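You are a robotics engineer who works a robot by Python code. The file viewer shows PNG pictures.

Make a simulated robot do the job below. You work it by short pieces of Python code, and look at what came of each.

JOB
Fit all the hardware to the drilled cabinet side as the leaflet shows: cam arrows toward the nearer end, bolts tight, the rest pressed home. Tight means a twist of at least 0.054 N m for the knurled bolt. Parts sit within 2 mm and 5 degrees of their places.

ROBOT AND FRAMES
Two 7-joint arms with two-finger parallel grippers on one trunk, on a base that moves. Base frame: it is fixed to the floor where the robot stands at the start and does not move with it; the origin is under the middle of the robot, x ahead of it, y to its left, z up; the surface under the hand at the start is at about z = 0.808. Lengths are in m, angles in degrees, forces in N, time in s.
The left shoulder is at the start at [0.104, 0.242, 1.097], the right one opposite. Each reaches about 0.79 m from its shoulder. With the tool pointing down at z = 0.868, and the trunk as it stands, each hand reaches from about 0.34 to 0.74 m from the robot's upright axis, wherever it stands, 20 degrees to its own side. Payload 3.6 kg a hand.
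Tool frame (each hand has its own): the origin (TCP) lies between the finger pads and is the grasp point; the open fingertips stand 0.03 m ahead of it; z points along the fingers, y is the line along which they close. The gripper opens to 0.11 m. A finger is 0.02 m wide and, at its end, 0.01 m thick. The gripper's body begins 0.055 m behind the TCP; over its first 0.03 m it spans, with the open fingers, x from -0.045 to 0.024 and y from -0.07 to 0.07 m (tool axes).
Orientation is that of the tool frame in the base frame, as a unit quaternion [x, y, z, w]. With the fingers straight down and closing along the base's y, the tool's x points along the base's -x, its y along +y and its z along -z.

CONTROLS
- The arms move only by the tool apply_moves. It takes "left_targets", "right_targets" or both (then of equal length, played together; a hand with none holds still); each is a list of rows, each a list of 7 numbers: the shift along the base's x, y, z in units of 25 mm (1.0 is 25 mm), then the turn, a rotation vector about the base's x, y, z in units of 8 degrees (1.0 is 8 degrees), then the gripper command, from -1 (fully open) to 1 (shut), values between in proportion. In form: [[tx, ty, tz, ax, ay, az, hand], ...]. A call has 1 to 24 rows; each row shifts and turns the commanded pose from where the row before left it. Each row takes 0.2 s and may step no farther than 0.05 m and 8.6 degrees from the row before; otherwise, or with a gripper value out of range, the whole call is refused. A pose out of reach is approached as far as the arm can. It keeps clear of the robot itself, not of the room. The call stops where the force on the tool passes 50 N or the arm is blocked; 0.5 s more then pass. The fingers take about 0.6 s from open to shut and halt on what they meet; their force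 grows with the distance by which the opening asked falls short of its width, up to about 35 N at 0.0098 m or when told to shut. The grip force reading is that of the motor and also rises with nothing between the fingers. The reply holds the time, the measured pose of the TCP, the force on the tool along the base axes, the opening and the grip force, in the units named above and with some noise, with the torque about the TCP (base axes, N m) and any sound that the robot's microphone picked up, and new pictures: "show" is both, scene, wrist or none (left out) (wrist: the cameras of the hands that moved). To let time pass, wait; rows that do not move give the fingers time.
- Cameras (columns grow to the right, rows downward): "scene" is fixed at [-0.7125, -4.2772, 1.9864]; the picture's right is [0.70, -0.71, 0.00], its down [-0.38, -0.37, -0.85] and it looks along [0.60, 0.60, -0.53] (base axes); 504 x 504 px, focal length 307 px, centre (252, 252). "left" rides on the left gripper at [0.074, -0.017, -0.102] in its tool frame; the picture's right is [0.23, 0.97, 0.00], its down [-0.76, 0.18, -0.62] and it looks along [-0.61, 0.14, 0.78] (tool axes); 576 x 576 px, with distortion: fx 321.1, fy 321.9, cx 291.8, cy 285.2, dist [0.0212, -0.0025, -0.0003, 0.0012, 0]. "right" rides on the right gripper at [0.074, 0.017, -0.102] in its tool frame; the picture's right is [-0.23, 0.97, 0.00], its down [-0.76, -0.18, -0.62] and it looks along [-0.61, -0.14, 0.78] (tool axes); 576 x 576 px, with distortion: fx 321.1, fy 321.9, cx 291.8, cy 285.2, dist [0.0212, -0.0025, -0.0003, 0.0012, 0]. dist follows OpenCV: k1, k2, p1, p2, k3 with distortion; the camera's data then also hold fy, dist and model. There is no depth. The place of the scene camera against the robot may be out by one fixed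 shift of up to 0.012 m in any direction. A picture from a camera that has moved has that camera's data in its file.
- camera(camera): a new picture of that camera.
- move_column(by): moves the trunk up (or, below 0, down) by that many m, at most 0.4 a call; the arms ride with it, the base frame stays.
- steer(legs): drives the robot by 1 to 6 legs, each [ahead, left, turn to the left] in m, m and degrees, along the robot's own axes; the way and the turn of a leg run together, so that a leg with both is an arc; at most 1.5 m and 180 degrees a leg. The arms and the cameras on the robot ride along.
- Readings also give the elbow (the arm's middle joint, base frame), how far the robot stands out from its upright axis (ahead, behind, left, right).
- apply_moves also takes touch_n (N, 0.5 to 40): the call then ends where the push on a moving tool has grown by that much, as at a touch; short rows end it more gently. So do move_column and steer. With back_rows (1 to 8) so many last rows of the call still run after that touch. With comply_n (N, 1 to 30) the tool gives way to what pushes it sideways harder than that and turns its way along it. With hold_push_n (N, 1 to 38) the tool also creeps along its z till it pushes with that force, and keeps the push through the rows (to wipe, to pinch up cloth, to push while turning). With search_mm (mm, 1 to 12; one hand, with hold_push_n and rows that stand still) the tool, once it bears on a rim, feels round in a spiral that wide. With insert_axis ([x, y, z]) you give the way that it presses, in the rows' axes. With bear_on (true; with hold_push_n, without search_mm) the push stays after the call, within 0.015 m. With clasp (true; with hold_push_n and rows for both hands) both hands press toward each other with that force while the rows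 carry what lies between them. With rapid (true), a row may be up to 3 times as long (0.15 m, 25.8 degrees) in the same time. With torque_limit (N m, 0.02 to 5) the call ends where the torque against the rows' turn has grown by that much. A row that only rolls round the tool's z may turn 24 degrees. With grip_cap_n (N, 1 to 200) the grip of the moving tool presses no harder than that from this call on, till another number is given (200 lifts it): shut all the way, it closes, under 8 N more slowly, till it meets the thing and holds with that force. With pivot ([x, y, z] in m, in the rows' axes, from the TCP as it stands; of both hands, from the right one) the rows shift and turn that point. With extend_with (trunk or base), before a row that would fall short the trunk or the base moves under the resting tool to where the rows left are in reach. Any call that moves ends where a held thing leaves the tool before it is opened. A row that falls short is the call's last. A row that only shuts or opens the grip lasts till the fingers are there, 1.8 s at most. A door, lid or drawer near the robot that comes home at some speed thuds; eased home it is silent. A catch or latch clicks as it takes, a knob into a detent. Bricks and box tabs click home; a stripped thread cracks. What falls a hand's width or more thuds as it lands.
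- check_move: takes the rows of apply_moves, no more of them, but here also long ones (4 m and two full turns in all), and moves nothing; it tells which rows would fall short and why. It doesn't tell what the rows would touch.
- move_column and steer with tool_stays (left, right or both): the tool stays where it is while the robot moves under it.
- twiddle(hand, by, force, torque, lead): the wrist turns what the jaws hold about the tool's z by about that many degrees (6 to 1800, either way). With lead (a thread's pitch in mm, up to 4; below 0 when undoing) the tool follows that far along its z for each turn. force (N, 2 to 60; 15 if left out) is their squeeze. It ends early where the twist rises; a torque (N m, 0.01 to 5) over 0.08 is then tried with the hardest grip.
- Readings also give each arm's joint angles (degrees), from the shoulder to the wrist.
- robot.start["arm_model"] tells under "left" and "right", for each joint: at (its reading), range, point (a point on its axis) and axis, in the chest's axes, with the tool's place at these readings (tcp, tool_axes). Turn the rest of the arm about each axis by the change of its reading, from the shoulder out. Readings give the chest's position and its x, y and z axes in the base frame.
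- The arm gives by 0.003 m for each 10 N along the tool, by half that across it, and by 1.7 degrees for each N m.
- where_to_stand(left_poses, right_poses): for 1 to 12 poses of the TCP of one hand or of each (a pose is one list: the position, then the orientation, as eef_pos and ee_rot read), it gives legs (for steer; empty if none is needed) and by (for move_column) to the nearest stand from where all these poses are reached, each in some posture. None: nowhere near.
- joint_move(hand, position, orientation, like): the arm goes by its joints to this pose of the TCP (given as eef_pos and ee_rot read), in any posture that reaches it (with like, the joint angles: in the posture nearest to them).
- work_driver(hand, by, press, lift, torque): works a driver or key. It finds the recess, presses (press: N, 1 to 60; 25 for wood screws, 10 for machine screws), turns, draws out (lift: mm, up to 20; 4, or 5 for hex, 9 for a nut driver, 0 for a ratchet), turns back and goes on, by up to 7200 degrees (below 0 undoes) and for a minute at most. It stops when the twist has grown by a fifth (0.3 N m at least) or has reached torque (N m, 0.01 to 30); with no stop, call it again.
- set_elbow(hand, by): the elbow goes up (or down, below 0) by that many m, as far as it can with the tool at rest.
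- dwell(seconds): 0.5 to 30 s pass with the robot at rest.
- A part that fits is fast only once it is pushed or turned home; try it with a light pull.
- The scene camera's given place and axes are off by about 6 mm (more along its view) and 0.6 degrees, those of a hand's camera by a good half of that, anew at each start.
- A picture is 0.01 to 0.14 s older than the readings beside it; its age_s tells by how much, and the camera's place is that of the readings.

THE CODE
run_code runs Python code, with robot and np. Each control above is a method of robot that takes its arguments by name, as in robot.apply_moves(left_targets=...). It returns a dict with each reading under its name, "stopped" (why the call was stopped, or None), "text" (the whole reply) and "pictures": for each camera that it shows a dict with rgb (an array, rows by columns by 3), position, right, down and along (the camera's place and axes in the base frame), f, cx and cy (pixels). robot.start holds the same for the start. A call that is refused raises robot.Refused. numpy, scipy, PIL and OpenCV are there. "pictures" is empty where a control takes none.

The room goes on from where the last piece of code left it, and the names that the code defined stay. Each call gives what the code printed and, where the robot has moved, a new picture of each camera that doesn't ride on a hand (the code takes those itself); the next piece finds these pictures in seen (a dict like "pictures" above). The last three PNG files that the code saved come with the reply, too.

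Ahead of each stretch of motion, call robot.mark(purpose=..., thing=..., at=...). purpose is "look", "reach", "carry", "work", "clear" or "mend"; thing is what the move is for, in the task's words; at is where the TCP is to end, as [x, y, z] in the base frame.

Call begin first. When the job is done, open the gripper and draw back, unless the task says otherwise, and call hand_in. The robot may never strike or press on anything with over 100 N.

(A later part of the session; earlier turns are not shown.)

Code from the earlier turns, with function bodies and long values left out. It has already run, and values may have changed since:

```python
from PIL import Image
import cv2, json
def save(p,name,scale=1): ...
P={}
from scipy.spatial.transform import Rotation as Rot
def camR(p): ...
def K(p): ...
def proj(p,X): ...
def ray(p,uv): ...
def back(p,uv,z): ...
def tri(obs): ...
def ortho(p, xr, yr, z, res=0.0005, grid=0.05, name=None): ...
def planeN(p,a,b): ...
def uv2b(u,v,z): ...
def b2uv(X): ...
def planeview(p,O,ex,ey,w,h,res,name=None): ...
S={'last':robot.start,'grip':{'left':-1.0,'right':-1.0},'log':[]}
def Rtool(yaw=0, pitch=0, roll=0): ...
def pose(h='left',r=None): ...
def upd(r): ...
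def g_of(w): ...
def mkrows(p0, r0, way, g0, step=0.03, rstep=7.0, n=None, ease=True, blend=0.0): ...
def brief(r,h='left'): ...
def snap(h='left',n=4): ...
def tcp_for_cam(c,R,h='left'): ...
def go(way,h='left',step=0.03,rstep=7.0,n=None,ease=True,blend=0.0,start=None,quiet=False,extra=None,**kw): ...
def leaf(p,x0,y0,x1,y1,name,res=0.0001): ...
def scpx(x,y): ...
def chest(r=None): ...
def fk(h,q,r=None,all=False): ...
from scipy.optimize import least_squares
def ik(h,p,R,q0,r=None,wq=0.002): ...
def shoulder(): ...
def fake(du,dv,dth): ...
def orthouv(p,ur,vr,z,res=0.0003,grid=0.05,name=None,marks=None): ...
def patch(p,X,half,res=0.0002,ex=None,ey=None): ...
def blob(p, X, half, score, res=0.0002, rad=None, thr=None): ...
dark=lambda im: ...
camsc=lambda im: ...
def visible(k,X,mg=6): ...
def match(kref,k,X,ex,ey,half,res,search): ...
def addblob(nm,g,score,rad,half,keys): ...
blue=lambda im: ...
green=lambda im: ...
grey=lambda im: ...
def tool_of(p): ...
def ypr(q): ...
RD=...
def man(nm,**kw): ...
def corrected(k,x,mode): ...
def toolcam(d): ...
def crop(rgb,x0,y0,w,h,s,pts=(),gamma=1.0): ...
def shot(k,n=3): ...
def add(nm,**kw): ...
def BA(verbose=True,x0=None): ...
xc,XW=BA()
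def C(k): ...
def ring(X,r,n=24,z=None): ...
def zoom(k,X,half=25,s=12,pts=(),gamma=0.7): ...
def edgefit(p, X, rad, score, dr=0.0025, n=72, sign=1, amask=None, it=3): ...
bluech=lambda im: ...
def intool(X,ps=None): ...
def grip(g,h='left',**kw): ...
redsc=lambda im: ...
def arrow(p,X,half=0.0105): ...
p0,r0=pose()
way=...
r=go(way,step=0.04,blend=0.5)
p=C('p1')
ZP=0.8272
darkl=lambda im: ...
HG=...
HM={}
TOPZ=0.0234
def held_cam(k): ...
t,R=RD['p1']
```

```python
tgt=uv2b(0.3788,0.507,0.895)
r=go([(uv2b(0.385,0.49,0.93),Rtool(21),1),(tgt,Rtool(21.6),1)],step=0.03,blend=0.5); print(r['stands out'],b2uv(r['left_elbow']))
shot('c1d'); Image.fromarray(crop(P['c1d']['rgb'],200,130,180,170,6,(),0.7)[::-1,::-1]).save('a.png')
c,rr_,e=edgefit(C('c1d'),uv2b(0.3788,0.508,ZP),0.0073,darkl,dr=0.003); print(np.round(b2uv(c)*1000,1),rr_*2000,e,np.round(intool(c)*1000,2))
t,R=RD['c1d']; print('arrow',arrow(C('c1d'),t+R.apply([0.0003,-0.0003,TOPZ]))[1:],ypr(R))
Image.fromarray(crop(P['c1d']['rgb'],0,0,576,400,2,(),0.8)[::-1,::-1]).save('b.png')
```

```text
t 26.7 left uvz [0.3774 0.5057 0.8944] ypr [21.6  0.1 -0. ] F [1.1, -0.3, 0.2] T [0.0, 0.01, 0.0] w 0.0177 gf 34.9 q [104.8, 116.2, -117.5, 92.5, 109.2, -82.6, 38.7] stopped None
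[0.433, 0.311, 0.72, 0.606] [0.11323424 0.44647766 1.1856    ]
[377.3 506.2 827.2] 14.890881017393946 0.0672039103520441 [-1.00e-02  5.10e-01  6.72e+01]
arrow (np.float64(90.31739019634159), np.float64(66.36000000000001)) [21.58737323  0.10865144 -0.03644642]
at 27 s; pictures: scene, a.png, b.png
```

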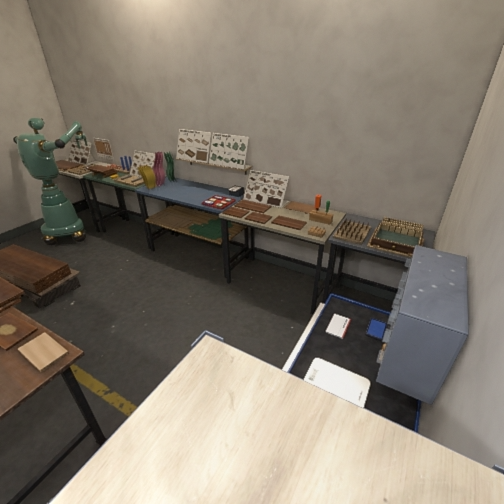

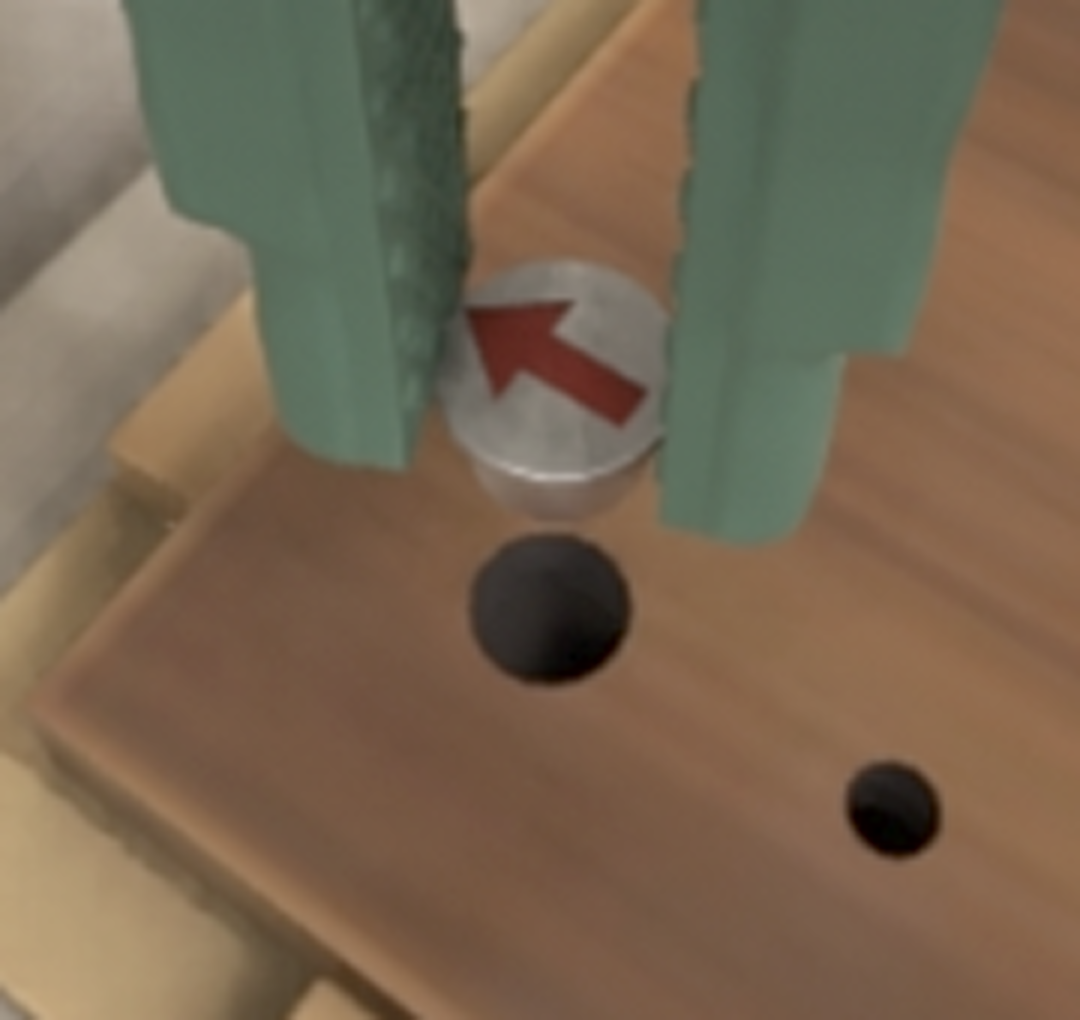

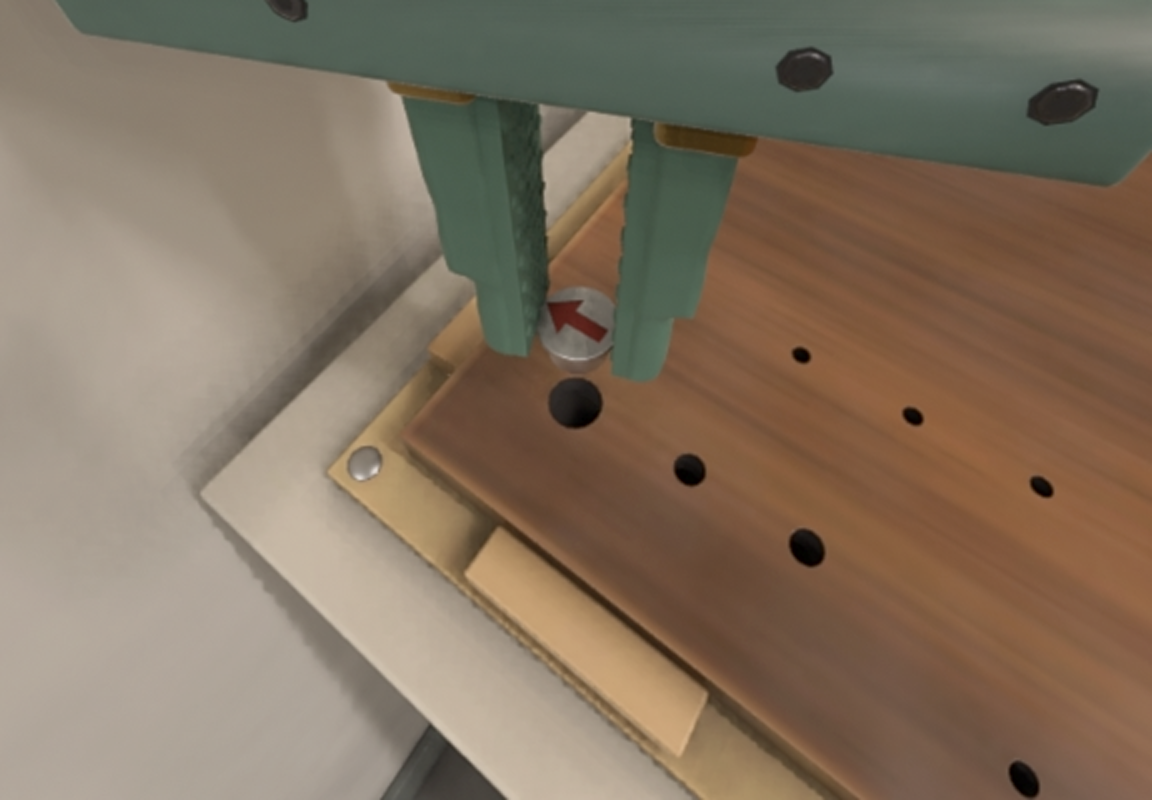

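```python
PM={'cNL':(35,34,15),'cFL':(225,34,15),'cNR':(35,446,15),'cFR':(225,446,15),'dLN':(98,18,8),'dLF':(162,18,8),'dMN':(98,288,8),'dMF':(162,288,8),
'bN':(35,288,5.2),'bF':(225,288,5.2),'r1N':(65,340,10),'r1F':(193,340,6),'r2N':(65,400,10),'r2F':(193,400,6),'bump':(242,370,7),
'h1a':(37,69,8),'h1b':(37,101,8),'h2a':(37,219,8),'h2b':(37,251,8),'ka':(22,152,5),'kb':(22,168,5)}
for i in range(5): PM['pN%d'%(i+1)]=(85,80+32*i,5); PM['pF%d'%(i+1)]=(225,80+32*i,5)
def hole(nm): b,a,_=PM[nm]; return uv2b(0.3436+b*1e-3,0.542-a*1e-3,ZP)
FILLED=set()
def camat(k,t,R):
    p=dict(P[k]); tc=toolcam(xc); p['position']=t+R.apply(tc['position'])
    for a in['right','down','along']: p[a]=R.apply(tc[a])
    return p
def greenmask(rgb):
    f=rgb.astype(float); return (f[...,1]>f[...,0]*1.08+2)
def detect(k,t,R,names=None,sr=0.006):
    p=camat(k,t,R); out={}; gm=cv2.dilate(cv2.morphologyEx(greenmask(p['rgb']).astype(np.uint8),cv2.MORPH_OPEN,np.ones((5,5))),np.ones((3,3)))
    for nm in names or PM:
        if nm in FILLED: continue
        X=hole(nm); rad=PM[nm][2]/2000; uv=proj(p,ring(X,rad+0.0015,12))
        if uv.min()<2 or uv[:,0].max()>573 or (uv[:,1]>305+uv[:,0]*0.145).any() or gm[uv[:,1].astype(int),uv[:,0].astype(int)].any(): continue
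        try:
            c0,rb,*_=blob(p,X,rad+sr,dark,rad=rad); c,rr_,e=edgefit(p,c0,rb,darkl,dr=0.0012)
        except Exception as ex: continue
        if abs(rr_-rad)<0.0006 and np.linalg.norm(c-X)<sr and e<0.22: out[nm]=(proj(p,c)[0],rr_,e)
    return out
def locate(k,verbose=True,srot=0.15,skip=()):
    t0,Ra=RD[k]; t,R=t0,Ra
    for it in range(2):
        D=detect(k,t,R,sr=0.006 if it==0 else 0.004); names=[n for n in D if n not in skip]; X=np.array([hole(n) for n in names]); ob=np.array([D[n][0] for n in names])
        cpos=t0+Ra.apply(toolcam(xc)['position'])
        def mk(x): return t0+x[:3]*1e-3,Rot.from_rotvec(np.radians(x[3:]))*Ra
        def f(x): return np.r_[((proj(camat(k,*mk(x)),X)-ob)/0.25).ravel(),x[:3]/2.0,x[3:5]/srot,x[5]/0.4]
        s=least_squares(f,np.zeros(6),loss='soft_l1'); t,R=mk(s.x)
    res=proj(camat(k,t,R),X)-ob
    if verbose: print('locate',k,'dpos',np.round(b2uv(s.x[:3]),2),'drot',np.round(b2uv(s.x[3:]),2),'n',len(names),'rms',round(float(np.sqrt((res**2).mean())),2),{n:np.round(e,1).tolist() for n,e in zip(names,res) if np.abs(e).max()>0.7})
    P[k]['loc']=(t,R); P[k]['det']=D
    return t,R
for k in ['left0','p1','c1d']:
    locate(k); locate(k,srot=2)
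t,R=locate('c1d'); print(np.round(intool(hole('cNL'),(t,R))*1000,2),{n:round(v[1]*2000,2) for n,v in P['c1d']['det'].items()})
```

```text
locate left0 dpos [1.04 1.39 0.99] drot [ 0.38 -0.09  0.2 ] n 13 rms 0.29 {'r1F': [0.1, -0.7], 'bump': [0.0, -0.7]}
locate left0 dpos [1.29 0.85 0.52] drot [ 0.5  -0.04  0.2 ] n 13 rms 0.27 {}
locate p1 dpos [0.78 0.29 0.35] drot [-0.1   0.26  0.12] n 20 rms 0.17 {'r1F': [-0.1, -0.9]}
locate p1 dpos [1.03 0.45 0.45] drot [-0.16  0.35  0.12] n 20 rms 0.17 {'r1F': [-0.1, -0.9]}
locate c1d dpos [1.1  1.71 0.41] drot [-0.02  0.01  0.24] n 6 rms 0.06 {}
locate c1d dpos [1.25 1.85 0.36] drot [-0.13  0.13  0.23] n 6 rms 0.05 {}
locate c1d dpos [1.1  1.71 0.41] drot [-0.02  0.01  0.24] n 6 rms 0.06 {}
[-0.21  0.53 67.61] {'cNL': np.float64(14.95), 'h1a': np.float64(7.99), 'h1b': np.float64(8.09), 'pN1': np.float64(4.73), 'pN2': np.float64(4.89), 'pN3': np.float64(4.96)}
at 27 s; pictures: none, as the robot has not moved
```

```python
def rel(d,R=None,g=None,n=None,step=0.012,**kw):
    p0,r0=pose(); return go([(p0+np.array(d),R if R is not None else r0,S['grip']['left'] if g is None else g)],step=step,n=n,**kw)
held=np.array([0.00034,-0.00027,0.037])
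d=hole('cNL')+[0,0,0.004]-(t+R.apply(held)); print(b2uv(d)*1000)
r=rel(d,n=3)
shot('c1e'); t,R=locate('c1e'); print(np.round(intool(hole('cNL'),(t,R))*1000,2))
Image.fromarray(zoom('c1e',RD['c1e'][0]+RD['c1e'][1].apply([0,0,0.03]),50,10)).save('a.png')
```

```text
[  0.27082331   0.93487298 -26.614541  ]
t 27.7 left uvz [0.378  0.5063 0.8679] ypr [21.6  0.1 -0. ] F [-0.6, 1.2, -1.5] T [0.0, -0.01, -0.03] w 0.0177 gf 35.3 q [105.8, 114.1, -123.6, 89.8, 107.6, -76.0, 36.1] stopped None
locate c1e dpos [0.45 1.95 0.44] drot [-0.07  0.04  0.23] n 5 rms 0.1 {}
[-0.05 -0.26 41.14]
at 28 s; pictures: scene, a.png
```

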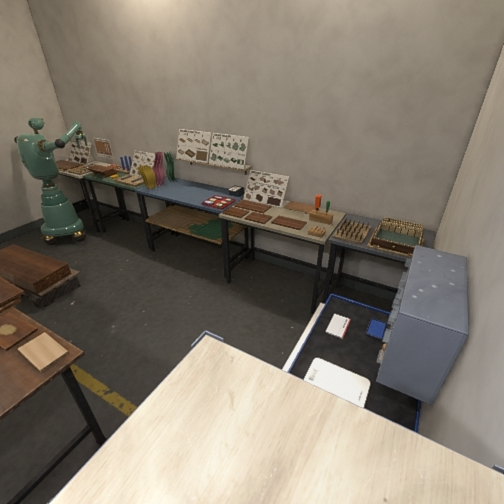

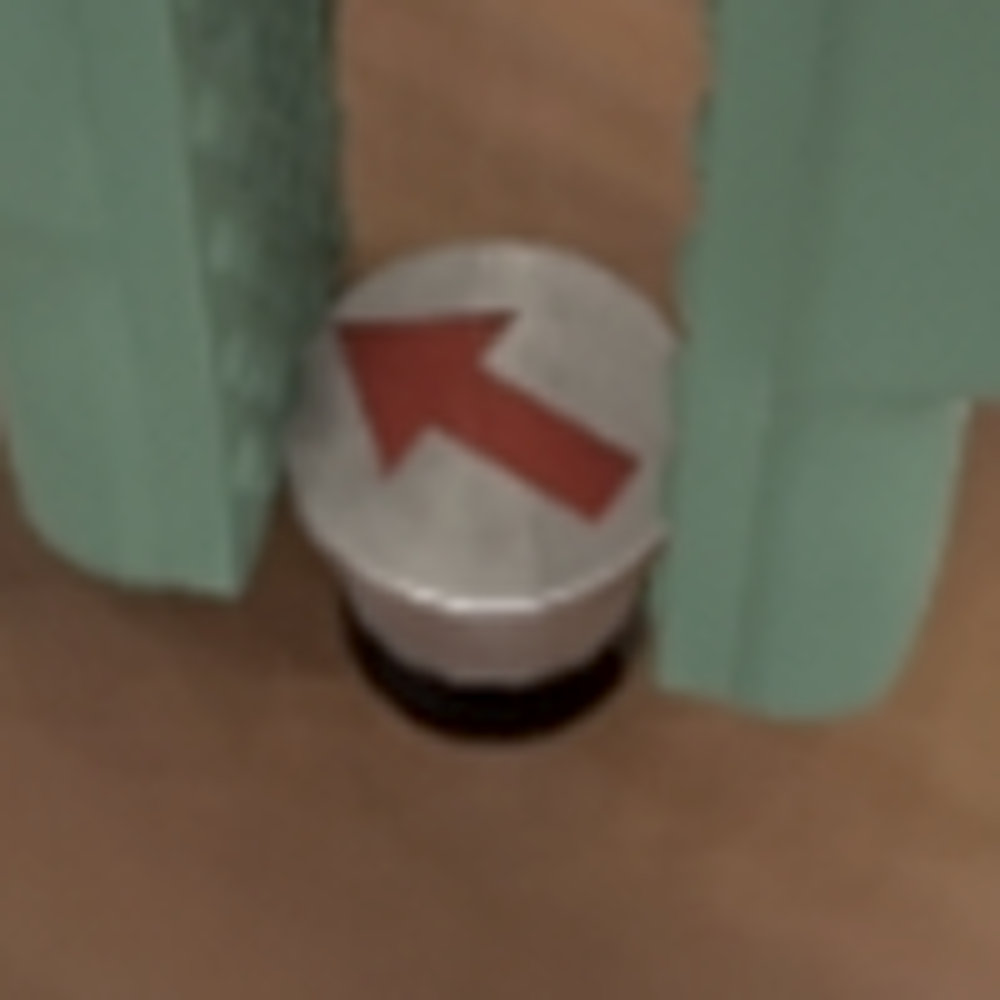

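```python
robot.mark(purpose='work',thing='cam',at=list(map(float,hole('cNL')+[0,0,0.026])))
d=hole('cNL')-(t+R.apply(held)); d[2]=-0.017
r=rel(d,n=9,ease=False,touch_n=6); print(r['text'][:600])
shot('c1f'); t,R=locate('c1f'); print(np.round(intool(hole('cNL'),(t,R))*1000,2))
Image.fromarray(zoom('c1f',RD['c1f'][0]+RD['c1f'][1].apply([0,0,0.03]),50,10)).save('a.png')
```

```text
t 30.2 left uvz [0.378  0.5081 0.8531] ypr [21.6  0.   0.1] F [0.8, 0.8, 1.5] T [0.03, 0.02, -0.02] w 0.0177 gf 35.3 q [106.1, 112.7, -126.8, 88.4, 107.0, -72.5, 34.8] stopped stopped in row 9 (left hand): the force on the tool changed by as much as was asked; the commanded pose now lies on the row's line, as far along as the tool got
t: 30.2
left_eef_pos: [0.2285, 0.5906, 0.8531]
left_ee_rot: [-0.318, 0.948, 0.001, 0.0]
left_force: [0.8, 0.8, 1.5]
left_ft_torque: [0.03, 0.02, -0.02]
left_width: 0.0177
left_finger_force: 35.3
left_joint angles: [106.1, 112.7, -126.8, 88.4, 107.0, -72.5, 34.8]
left_elbow: [0.0062, 0.4654, 1.1841]
right_eef_pos: [0.4071, -0.5125, 1.2204]
right_ee_rot: [0.461, 0.887, 0.001, 0.0]
right_force: [-0.5, 0.0, 0.0]
right_ft_torque: [-0.02, -0.02, 0.02]
right_width: 0.1102
right_finger_force: 0.0
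right_joint angles: [148.6, 77.6, -112.1, 104.6, -136.0, 152.8, -160.5]
right_elbow: [0.1693, -0.6137, 1.2
locate c1f dpos [ 0.97 -0.09  1.41] drot [-0.02  0.02  0.23] n 4 rms 0.05 {}
[ 0.35  0.13 27.31]
at 30 s; pictures: scene, a.png
```

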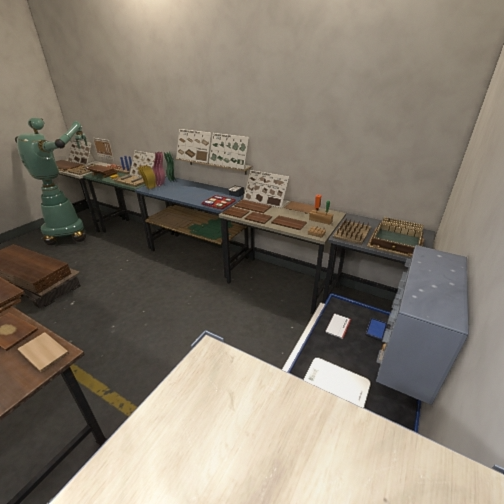

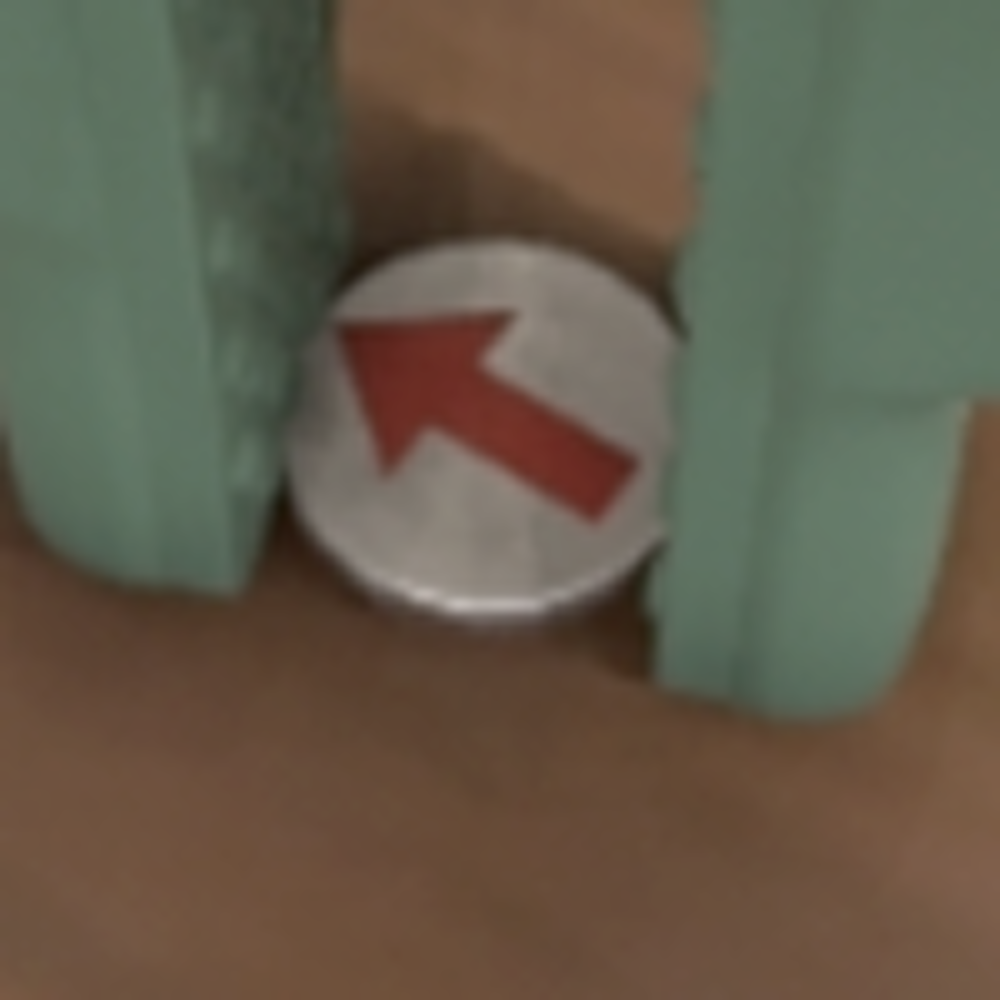

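```python
def row(d=(0,0,0),g=None,rv=(0,0,0)): return [float(x) for x in list(np.array(d)/0.025)+list(np.array(rv)/8)]+[float(S['grip']['left'] if g is None else g)]
def rows_(rows,**kw):
    r=upd(robot.apply_moves(left_targets=rows,**kw)); S['grip']['left']=rows[-1][6]; brief(r)
    extra=[l for l in r['text'].split('\n') if not l.startswith(('t:','left_eef','left_ee_','left_force','left_ft','left_width','left_finger','left_joint','left_elbow','right','trunk','robot x','stands','chest','left joints'))]
    if extra: print('   |',' | '.join(extra))
    return r
go_,gc=g_of(0.025),g_of(0.004)
r=rows_([row(g=go_),row((0,0,0.0035),go_),row((0,0,0.0035),go_),row(g=gc)])
r=rows_([row((0,0,-0.002),gc)]+[row(g=gc)]*4,hold_push_n=25)
shot('c1g'); t,R=locate('c1g'); print(np.round(intool(hole('cNL'),(t,R))*1000,2))
Image.fromarray(zoom('c1g',RD['c1g'][0]+RD['c1g'][1].apply([0,0,0.03]),50,10)).save('a.png')
```

```text
t 31.9 left uvz [0.3766 0.5048 0.8605] ypr [21.6  0.1 -0. ] F [0.1, 0.3, 0.4] T [-0.04, -0.03, -0.01] w 0.0047 gf 0.1 q [105.3, 113.3, -124.9, 89.3, 107.4, -73.9, 35.5] stopped None
t 33.1 left uvz [0.3771 0.506  0.8557] ypr [21.6  0.1  0.1] F [-3.5, 2.8, 24.6] T [0.04, 0.14, 0.04] w 0.0047 gf 0.0 q [105.4, 112.4, -126.5, 88.2, 107.1, -71.9, 34.7] stopped None
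   | left_mean force: [-2.57, 3.04, 21.49]
locate c1g dpos [1.81 2.03 0.15] drot [0.02 0.03 0.21] n 4 rms 0.06 {}
[ 0.41  0.03 28.65]
at 33 s; pictures: scene, a.png
```

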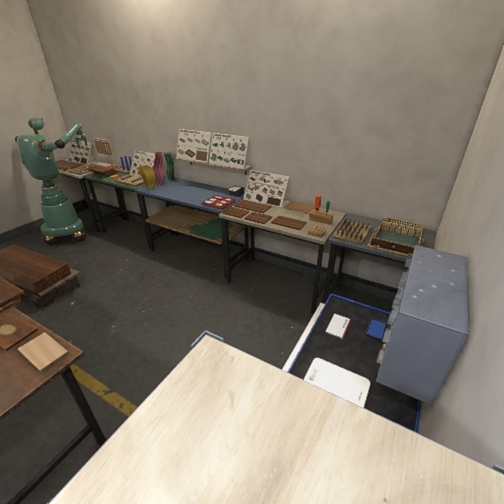

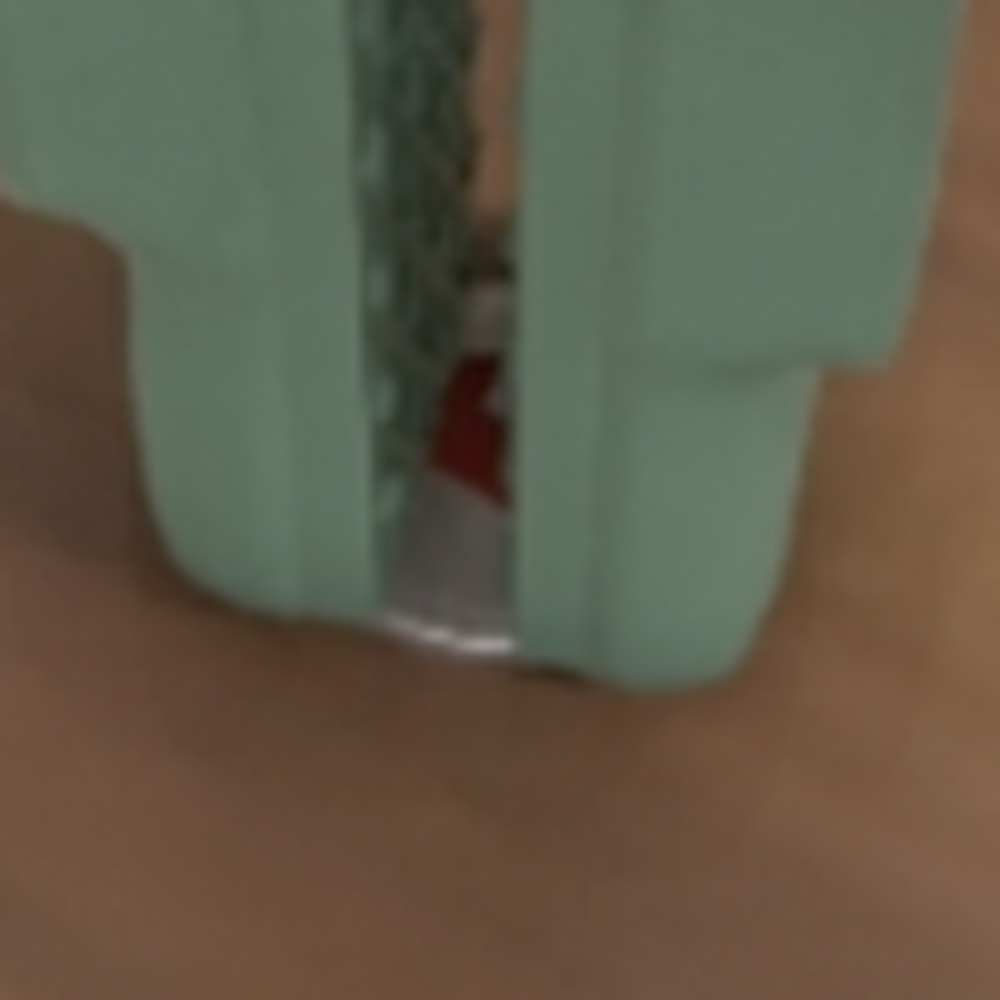

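```python
r=rows_([row((0,0,0.0015)),row((0,0,0.0015))])
```

```text
t 33.7 left uvz [0.3773 0.5061 0.8558] ypr [21.6  0.1  0.1] F [-2.6, 4.1, 19.8] T [0.06, 0.1, 0.01] w 0.0047 gf 0.0 q [105.1, 112.3, -126.3, 88.3, 107.2, -71.8, 34.7] stopped None
at 34 s; pictures: scene
```

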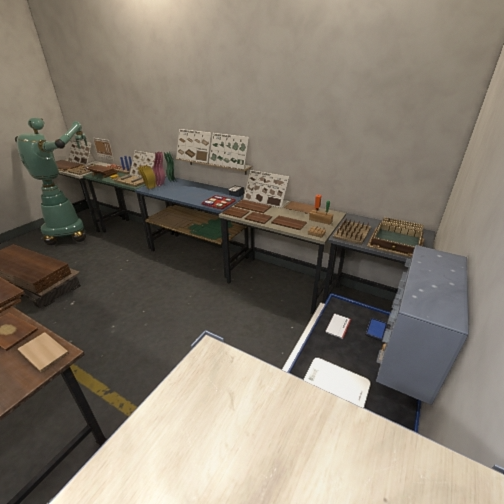

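```python
r=rows_([row((0,0,0.005)),row((0,0,0.005))])
if abs(r['left_force'][2])<2:
    r=rows_([row(g=g_of(0.026))])
    shot('c1h'); t,R=locate('c1h'); print(np.round(intool(hole('cNL'),(t,R))*1000,2))
    pc=camat('c1h',t,R)
    for dz in (0.001,0.002,0.003):
        c,r_,e=edgefit(pc,hole('cNL')+[0,0,dz],0.0095,bluech,dr=0.0015); print(dz,np.round(b2uv(c-hole('cNL'))*1000,2),round(r_*2000,2),e)
    print(arrow(pc,c)[1:])
    Image.fromarray(zoom('c1h',RD['c1h'][0]+RD['c1h'][1].apply([0,0,0.03]),50,10)).save('a.png')
```

```text
t 34.4 left uvz [0.3789 0.506  0.8601] ypr [21.5 -0.   0. ] F [0.5, -0.1, -0.2] T [0.01, 0.02, 0.0] w 0.0047 gf 0.0 q [104.3, 112.9, -124.9, 89.1, 107.5, -72.7, 35.1] stopped None
t 34.9 left uvz [0.3789 0.5061 0.8598] ypr [21.5 -0.   0. ] F [0.0, 0.1, 0.7] T [-0.02, 0.01, 0.03] w 0.0256 gf 0.1 q [104.3, 112.9, -125.0, 89.1, 107.5, -72.7, 35.1] stopped None
   | left_mean force: [0.18, -0.24, -0.17]
locate c1h dpos [-0.51  1.37 -0.9 ] drot [-0.01  0.03  0.32] n 4 rms 0.05 {}
[-0.36  0.39 31.7 ]
0.001 [0.68 0.05 1.  ] 19.32 0.05356465201237071
0.002 [ 0.21 -0.26  2.  ] 19.19 0.04819051093909543
0.003 [-0.27 -0.58  3.  ] 19.03 0.046714575143145025
(np.float64(90.17288037903268), np.float64(66.97000000000001))
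at 35 s; pictures: scene, a.png
```

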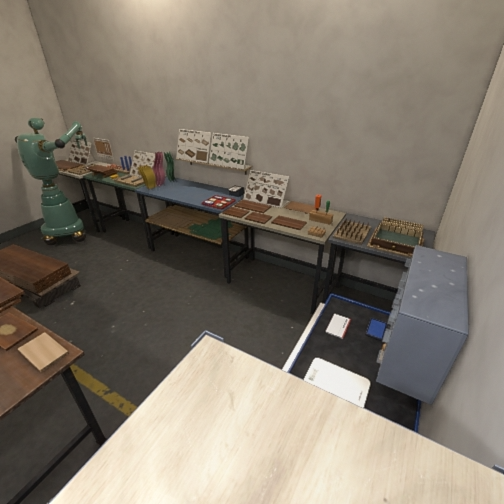

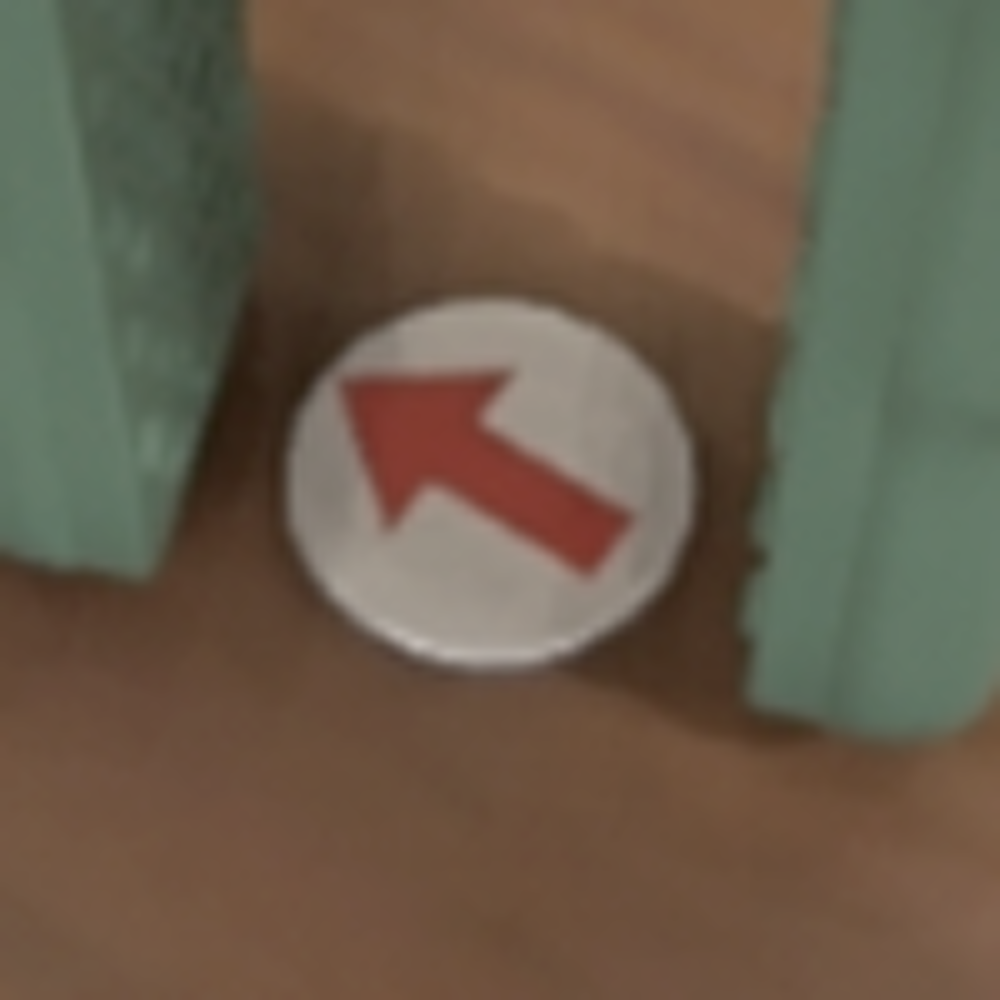

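```python
d=hole('cNL')-(t+R.apply([0,-0.0003,0.0273])); print(b2uv(d)*1000)
r=rows_([row(d/2),row(d/2),row(g=g_of(0.013))])
r=rows_([row((0,0,0.001))]*2+[row()]*3)
shot('c1i'); t,R=locate('c1i'); print(np.round(intool(hole('cNL'),(t,R))*1000,2))
Image.fromarray(zoom('c1i',RD['c1i'][0]+RD['c1i'][1].apply([0,0,0.03]),50,10)).save('a.png')
```

```text
[ 0.0779061   0.77462226 -4.40111649]
t 36.1 left uvz [0.3792 0.507  0.8554] ypr [21.5 -0.   0. ] F [0.0, 0.8, -0.4] T [0.01, -0.01, -0.01] w 0.0177 gf 17.0 q [104.4, 112.4, -125.9, 88.5, 107.5, -71.8, 34.6] stopped None
t 37.2 left uvz [0.378  0.5071 0.8574] ypr [21.5 -0.1  0. ] F [-0.3, -0.3, -0.5] T [0.01, 0.01, -0.01] w 0.0177 gf 17.2 q [104.3, 112.5, -125.4, 88.6, 107.6, -72.2, 34.7] stopped None
   | left_mean force: [0.04, -0.29, -0.04]
locate c1i dpos [ 0.69  1.27 -0.31] drot [-0.01  0.03  0.33] n 4 rms 0.04 {}
[ 0.14 -0.37 29.89]
at 37 s; pictures: scene, a.png
```

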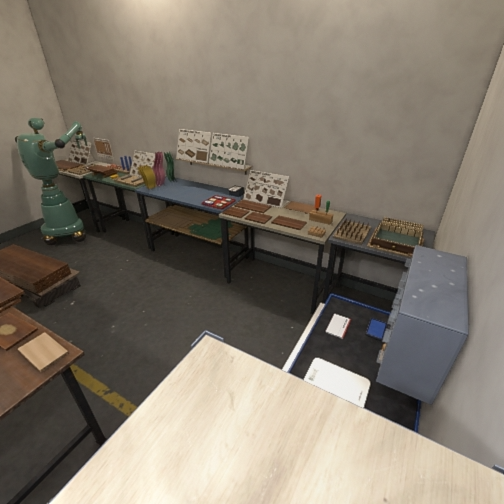

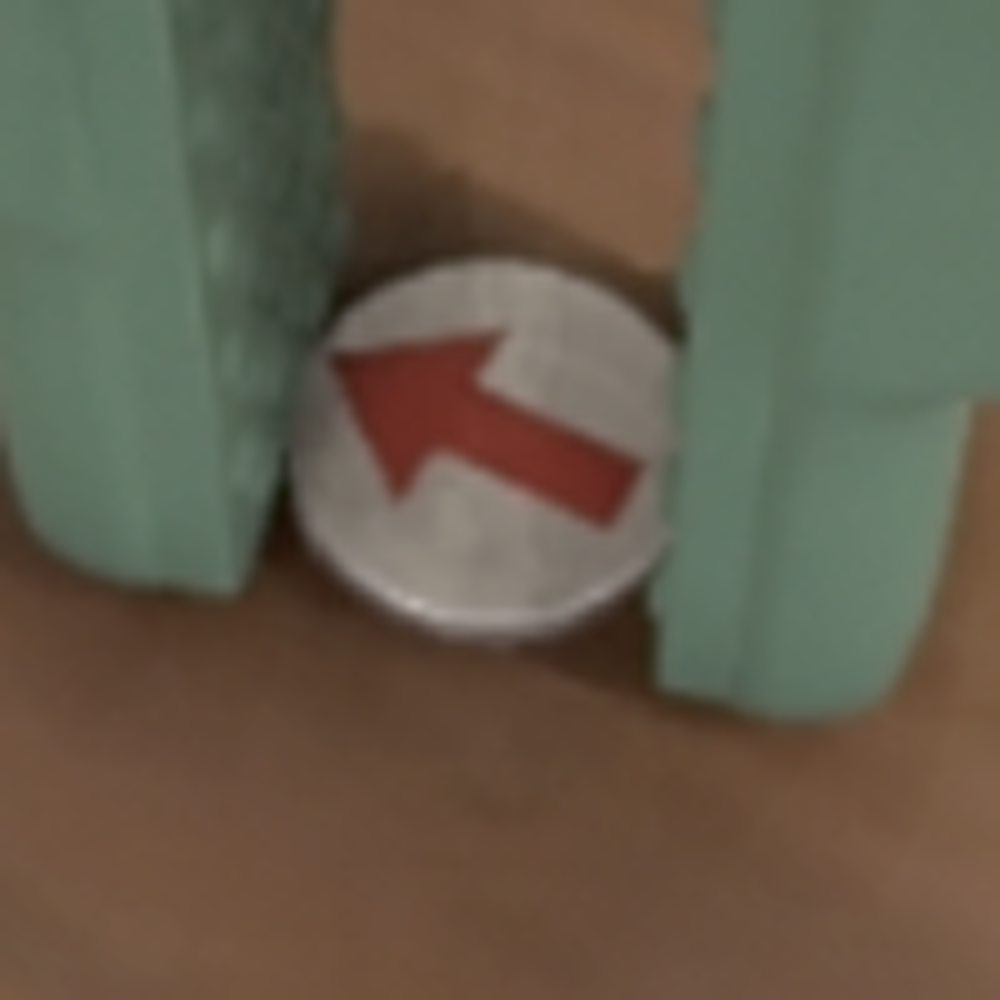

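```python
def camfit(k,zt,ps=None):
    t,R=ps or P[k].get('loc',RD[k]); pc=camat(k,t,R); y=ypr(R)[0]
    c,r_,e=edgefit(pc,t+R.apply([0,0,zt]),0.0095,bluech,dr=0.0015,amask=lambda a:np.abs(np.cos(np.radians(a-y)))>0.45)
    return c,r_,e,arrow(pc,c)[1]
for k,zs in [('c1e',(0.0234,)),('c1f',(0.0234,)),('c1i',(0.0234,0.025,0.026))]:
    for zt in zs:
        c,r_,e,a=camfit(k,zt); print(k,zt,np.round(intool(c,P[k]['loc'])*1000,2),np.round(b2uv(c-hole('cNL'))*1000,2),round(r_*2000,2),round(e,2),round(a,1))
```

```text
c1e 0.0234 [ 0.33 -0.1  23.4 ] [-0.44  0.02 17.74] 19.19 0.05 90.7
c1f 0.0234 [ 0.31 -0.11 23.4 ] [ 0.13 -0.21  3.91] 19.26 0.04 90.5
c1i 0.0234 [ 1.2  -0.44 23.4 ] [-0.94 -0.45  6.49] 18.86 0.05 96.9
c1i 0.025 [ 0.27 -0.24 25.  ] [-0.16  0.07  4.89] 19.1 0.05 96.9
c1i 0.026 [-0.31 -0.11 26.  ] [0.33 0.41 3.89] 19.24 0.05 96.9
at 37 s; pictures: none, as the robot has not moved
```

```python
robot.mark(purpose='mend',thing='cam',at=list(map(float,hole('cNL')+[0,0,0.027])))
r=rows_([row(g=g_of(0.009)),row((0,0,0.005),g_of(0.009)),row((0,0,0.005),g_of(0.009),(0,0,-3.4)),row((0,0,0.004),g_of(0.009),(0,0,-3.4))])
shot('c1j'); t,R=locate('c1j'); print(np.round(intool(hole('cNL'),(t,R))*1000,2))
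c,r_,e,a=camfit('c1j',0.0257); print(np.round(intool(c,(t,R))*1000,2),np.round(b2uv(c-hole('cNL'))*1000,2),round(r_*2000,2),round(e,2),round(a,1))
Image.fromarray(zoom('c1j',RD['c1j'][0]+RD['c1j'][1].apply([0,0,0.03]),50,10)).save('a.png')
```

```text
t 38.4 left uvz [0.3789 0.506  0.8708] ypr [14.9 -0.   0. ] F [-0.2, 0.0, 0.6] T [-0.01, 0.02, -0.03] w 0.0172 gf 29.1 q [103.3, 113.8, -121.9, 90.2, 108.2, -75.3, 29.2] stopped None
locate c1j dpos [-0.21  2.37 -0.  ] drot [0.01 0.03 0.31] n 5 rms 0.05 {}
[ 0.19 -0.38 43.6 ]
[-1.00e-02 -1.80e-01  2.57e+01] [ 0.15  0.24 17.9 ] 18.53 0.07 91.4
at 38 s; pictures: scene, a.png
```

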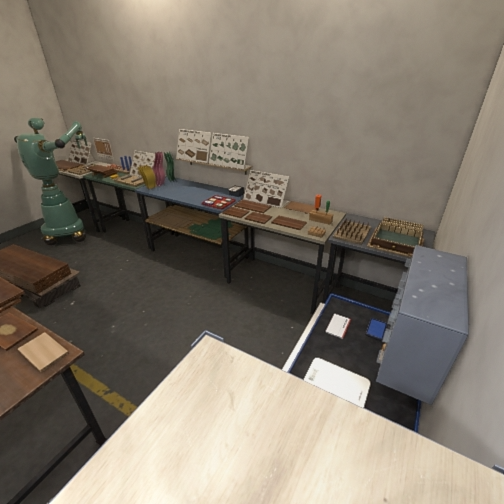

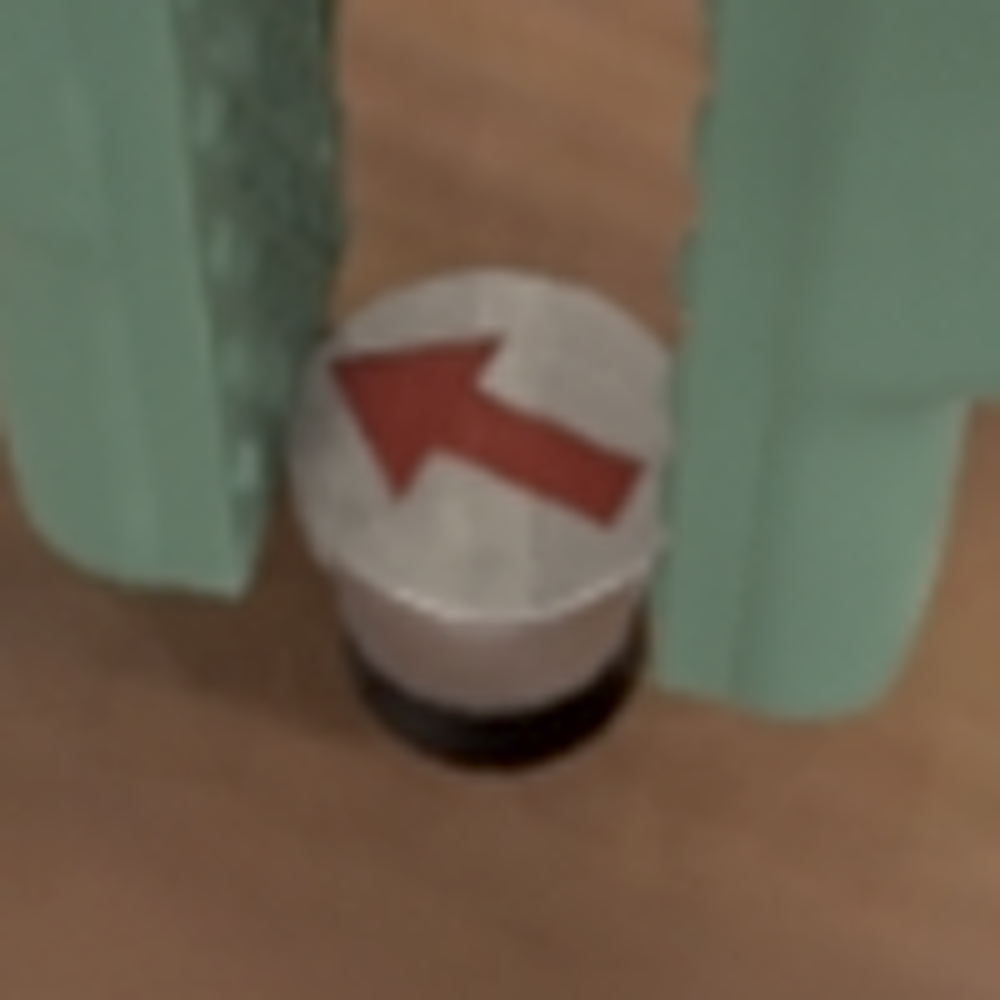

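```python
d=hole('cNL')+[0,0,0.001]-(t+R.apply([0.0005,-0.0002,0.039])); print(b2uv(d)*1000)
r=rows_([row(d/2,rv=(0,0,-0.6)),row(d/2,rv=(0,0,-0.6))])
r=rows_([row()]*3,hold_push_n=30,search_mm=2)
shot('c1k'); t,R=locate('c1k'); print(np.round(intool(hole('cNL'),(t,R))*1000,2))
c,r_,e,a=camfit('c1k',0.0257); print(np.round(intool(c,(t,R))*1000,2),np.round(b2uv(c-hole('cNL'))*1000,2),round(r_*2000,2),round(e,2),round(a,1))
Image.fromarray(zoom('c1k',RD['c1k'][0]+RD['c1k'][1].apply([0,0,0.03]),50,10)).save('a.png')
```

```text
[ 0.34593583 -0.09199623 -3.59544695]
t 39.3 left uvz [0.3794 0.5067 0.8682] ypr [13.6  0.1 -0. ] F [0.1, -0.2, -0.5] T [-0.01, -0.02, 0.01] w 0.0172 gf 29.2 q [104.6, 113.8, -122.7, 89.9, 107.9, -75.7, 28.0] stopped None
t 57.2 left uvz [0.3791 0.5053 0.854 ] ypr [14.   0.2  0.2] F [-1.5, 3.2, 9.1] T [-0.12, 0.02, 0.0] w 0.0172 gf 28.9 q [97.2, 110.6, -122.6, 88.7, 109.1, -67.5, 26.0] stopped None
   | left_mean force: [-0.58, -0.05, 7.36] | the left tool went since the first touch: [0.0002, -0.0005, 0.0]
locate c1k dpos [-0.09  2.47  0.36] drot [-0.05  0.06  0.23] n 5 rms 0.09 {}
[ 0.39  0.29 27.16]
[ 0.05 -0.1  25.7 ] [ 0.42 -0.3   1.46] 19.27 0.05 89.0
at 57 s; pictures: scene, a.png
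```

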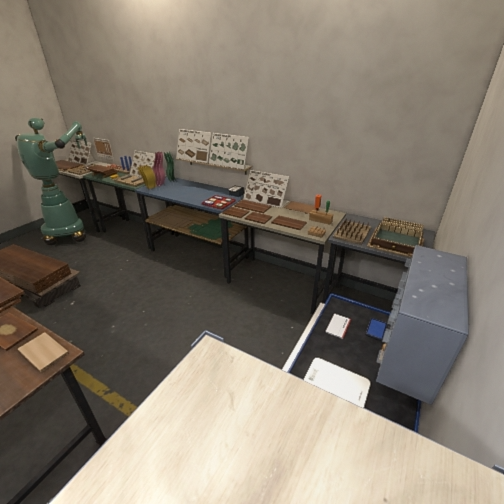

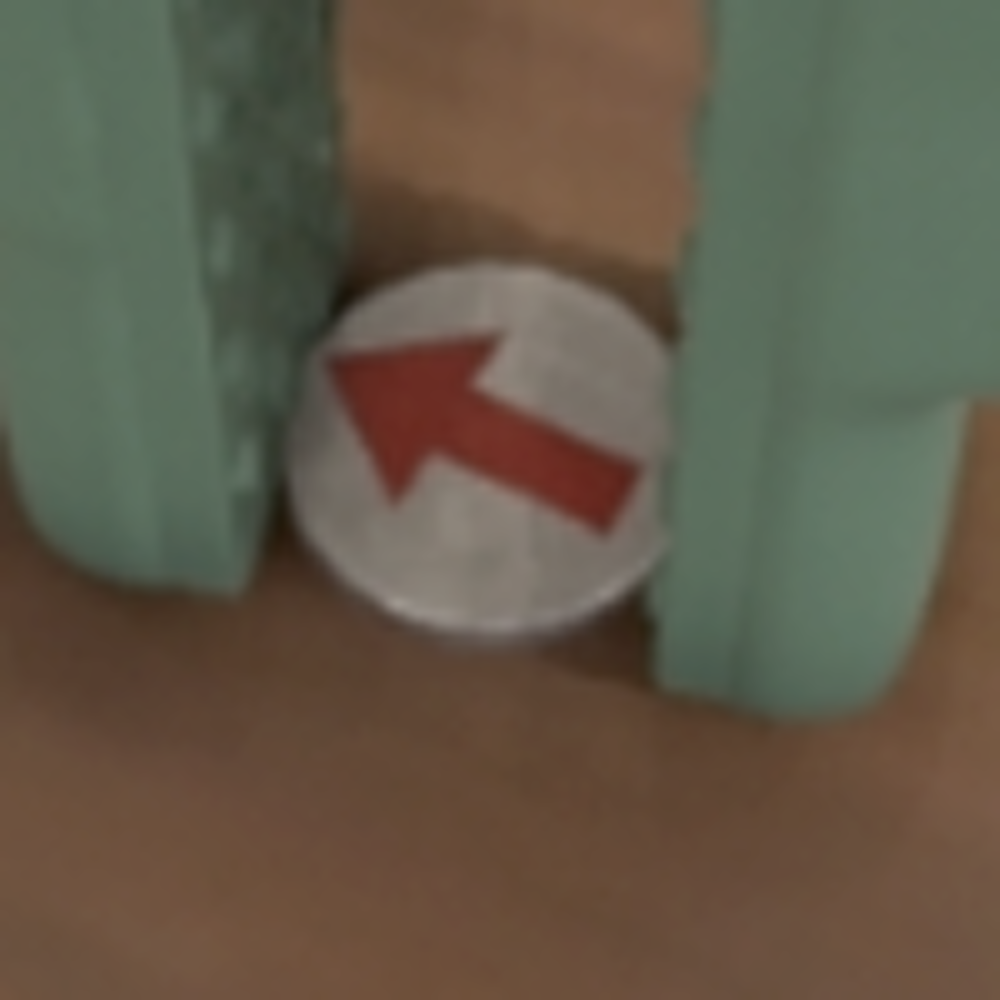

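```python
robot.mark(purpose='work',thing='cam',at=list(map(float,pose()[0])))
r=rows_([row()]*5,hold_push_n=32)
F=r['left_force'][2]
r=rows_([row((0,0,(F-6)*0.0003/2))]*2+[row()]*2)
F=r['left_mean force'][2]
r=rows_([row((0,0,(F+1.5)*0.0003))]+[row()]*3)
```

```text
t 58.4 left uvz [0.3791 0.5053 0.854 ] ypr [13.6  0.3  0.1] F [-2.6, 4.6, 33.7] T [-0.23, 0.16, 0.03] w 0.0172 gf 28.8 q [97.3, 110.2, -123.0, 88.0, 109.6, -67.1, 24.9] stopped None
   | left_mean force: [-2.02, 4.64, 26.55]
t 59.3 left uvz [0.3791 0.5053 0.854 ] ypr [13.6  0.3  0.2] F [-0.3, 3.0, 8.4] T [-0.07, 0.0, 0.02] w 0.0172 gf 28.6 q [96.6, 110.6, -122.3, 88.7, 109.3, -67.1, 25.3] stopped None
   | left_mean force: [-0.47, 2.23, 8.68]
t 60.3 left uvz [0.3789 0.5051 0.8541] ypr [13.5  0.   0.1] F [1.4, 2.6, 0.5] T [0.06, -0.02, 0.0] w 0.0172 gf 28.9 q [96.4, 110.7, -122.1, 89.1, 109.0, -67.2, 25.6] stopped None
   | left_mean force: [0.58, 1.85, 0.7]
at 60 s; pictures: scene
```

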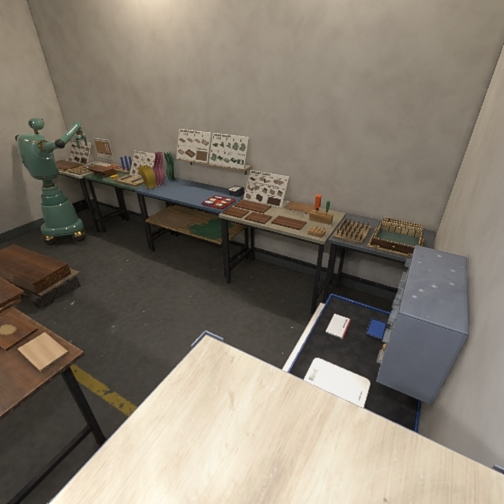

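```python
r=rows_([row((0,0,0.0007))]+[row()]*4)
r=rows_([row((0,0,0.0005))]+[row()]*4)
shot('c1l'); t,R=locate('c1l'); print(np.round(intool(hole('cNL'),(t,R))*1000,2))
c,r_,e,a=camfit('c1l',0.0257); print(np.round(intool(c,(t,R))*1000,2),np.round(b2uv(c-hole('cNL'))*1000,2),round(r_*2000,2),round(e,2),round(a,1))
```

```text
t 61.4 left uvz [0.3786 0.5051 0.8544] ypr [13.5  0.1  0.2] F [-0.3, 1.6, -0.7] T [0.07, -0.02, -0.01] w 0.0172 gf 29.0 q [96.3, 110.8, -121.9, 89.2, 109.0, -67.2, 25.6] stopped None
   | left_mean force: [0.7, 1.88, -0.88]
t 62.5 left uvz [0.3786 0.5051 0.8545] ypr [13.5  0.1  0.2] F [0.5, 2.0, 0.2] T [0.08, 0.02, 0.0] w 0.0172 gf 28.9 q [96.3, 110.8, -121.9, 89.2, 109.0, -67.3, 25.7] stopped None
   | left_mean force: [0.39, 1.8, -0.55]
locate c1l dpos [-0.05  2.59  0.44] drot [-0.02  0.04  0.27] n 5 rms 0.05 {}
[-0.16  0.17 27.74]
[ 0.06 -0.1  25.7 ] [-0.15 -0.32  2.04] 19.26 0.05 88.3
at 63 s; pictures: scene
```

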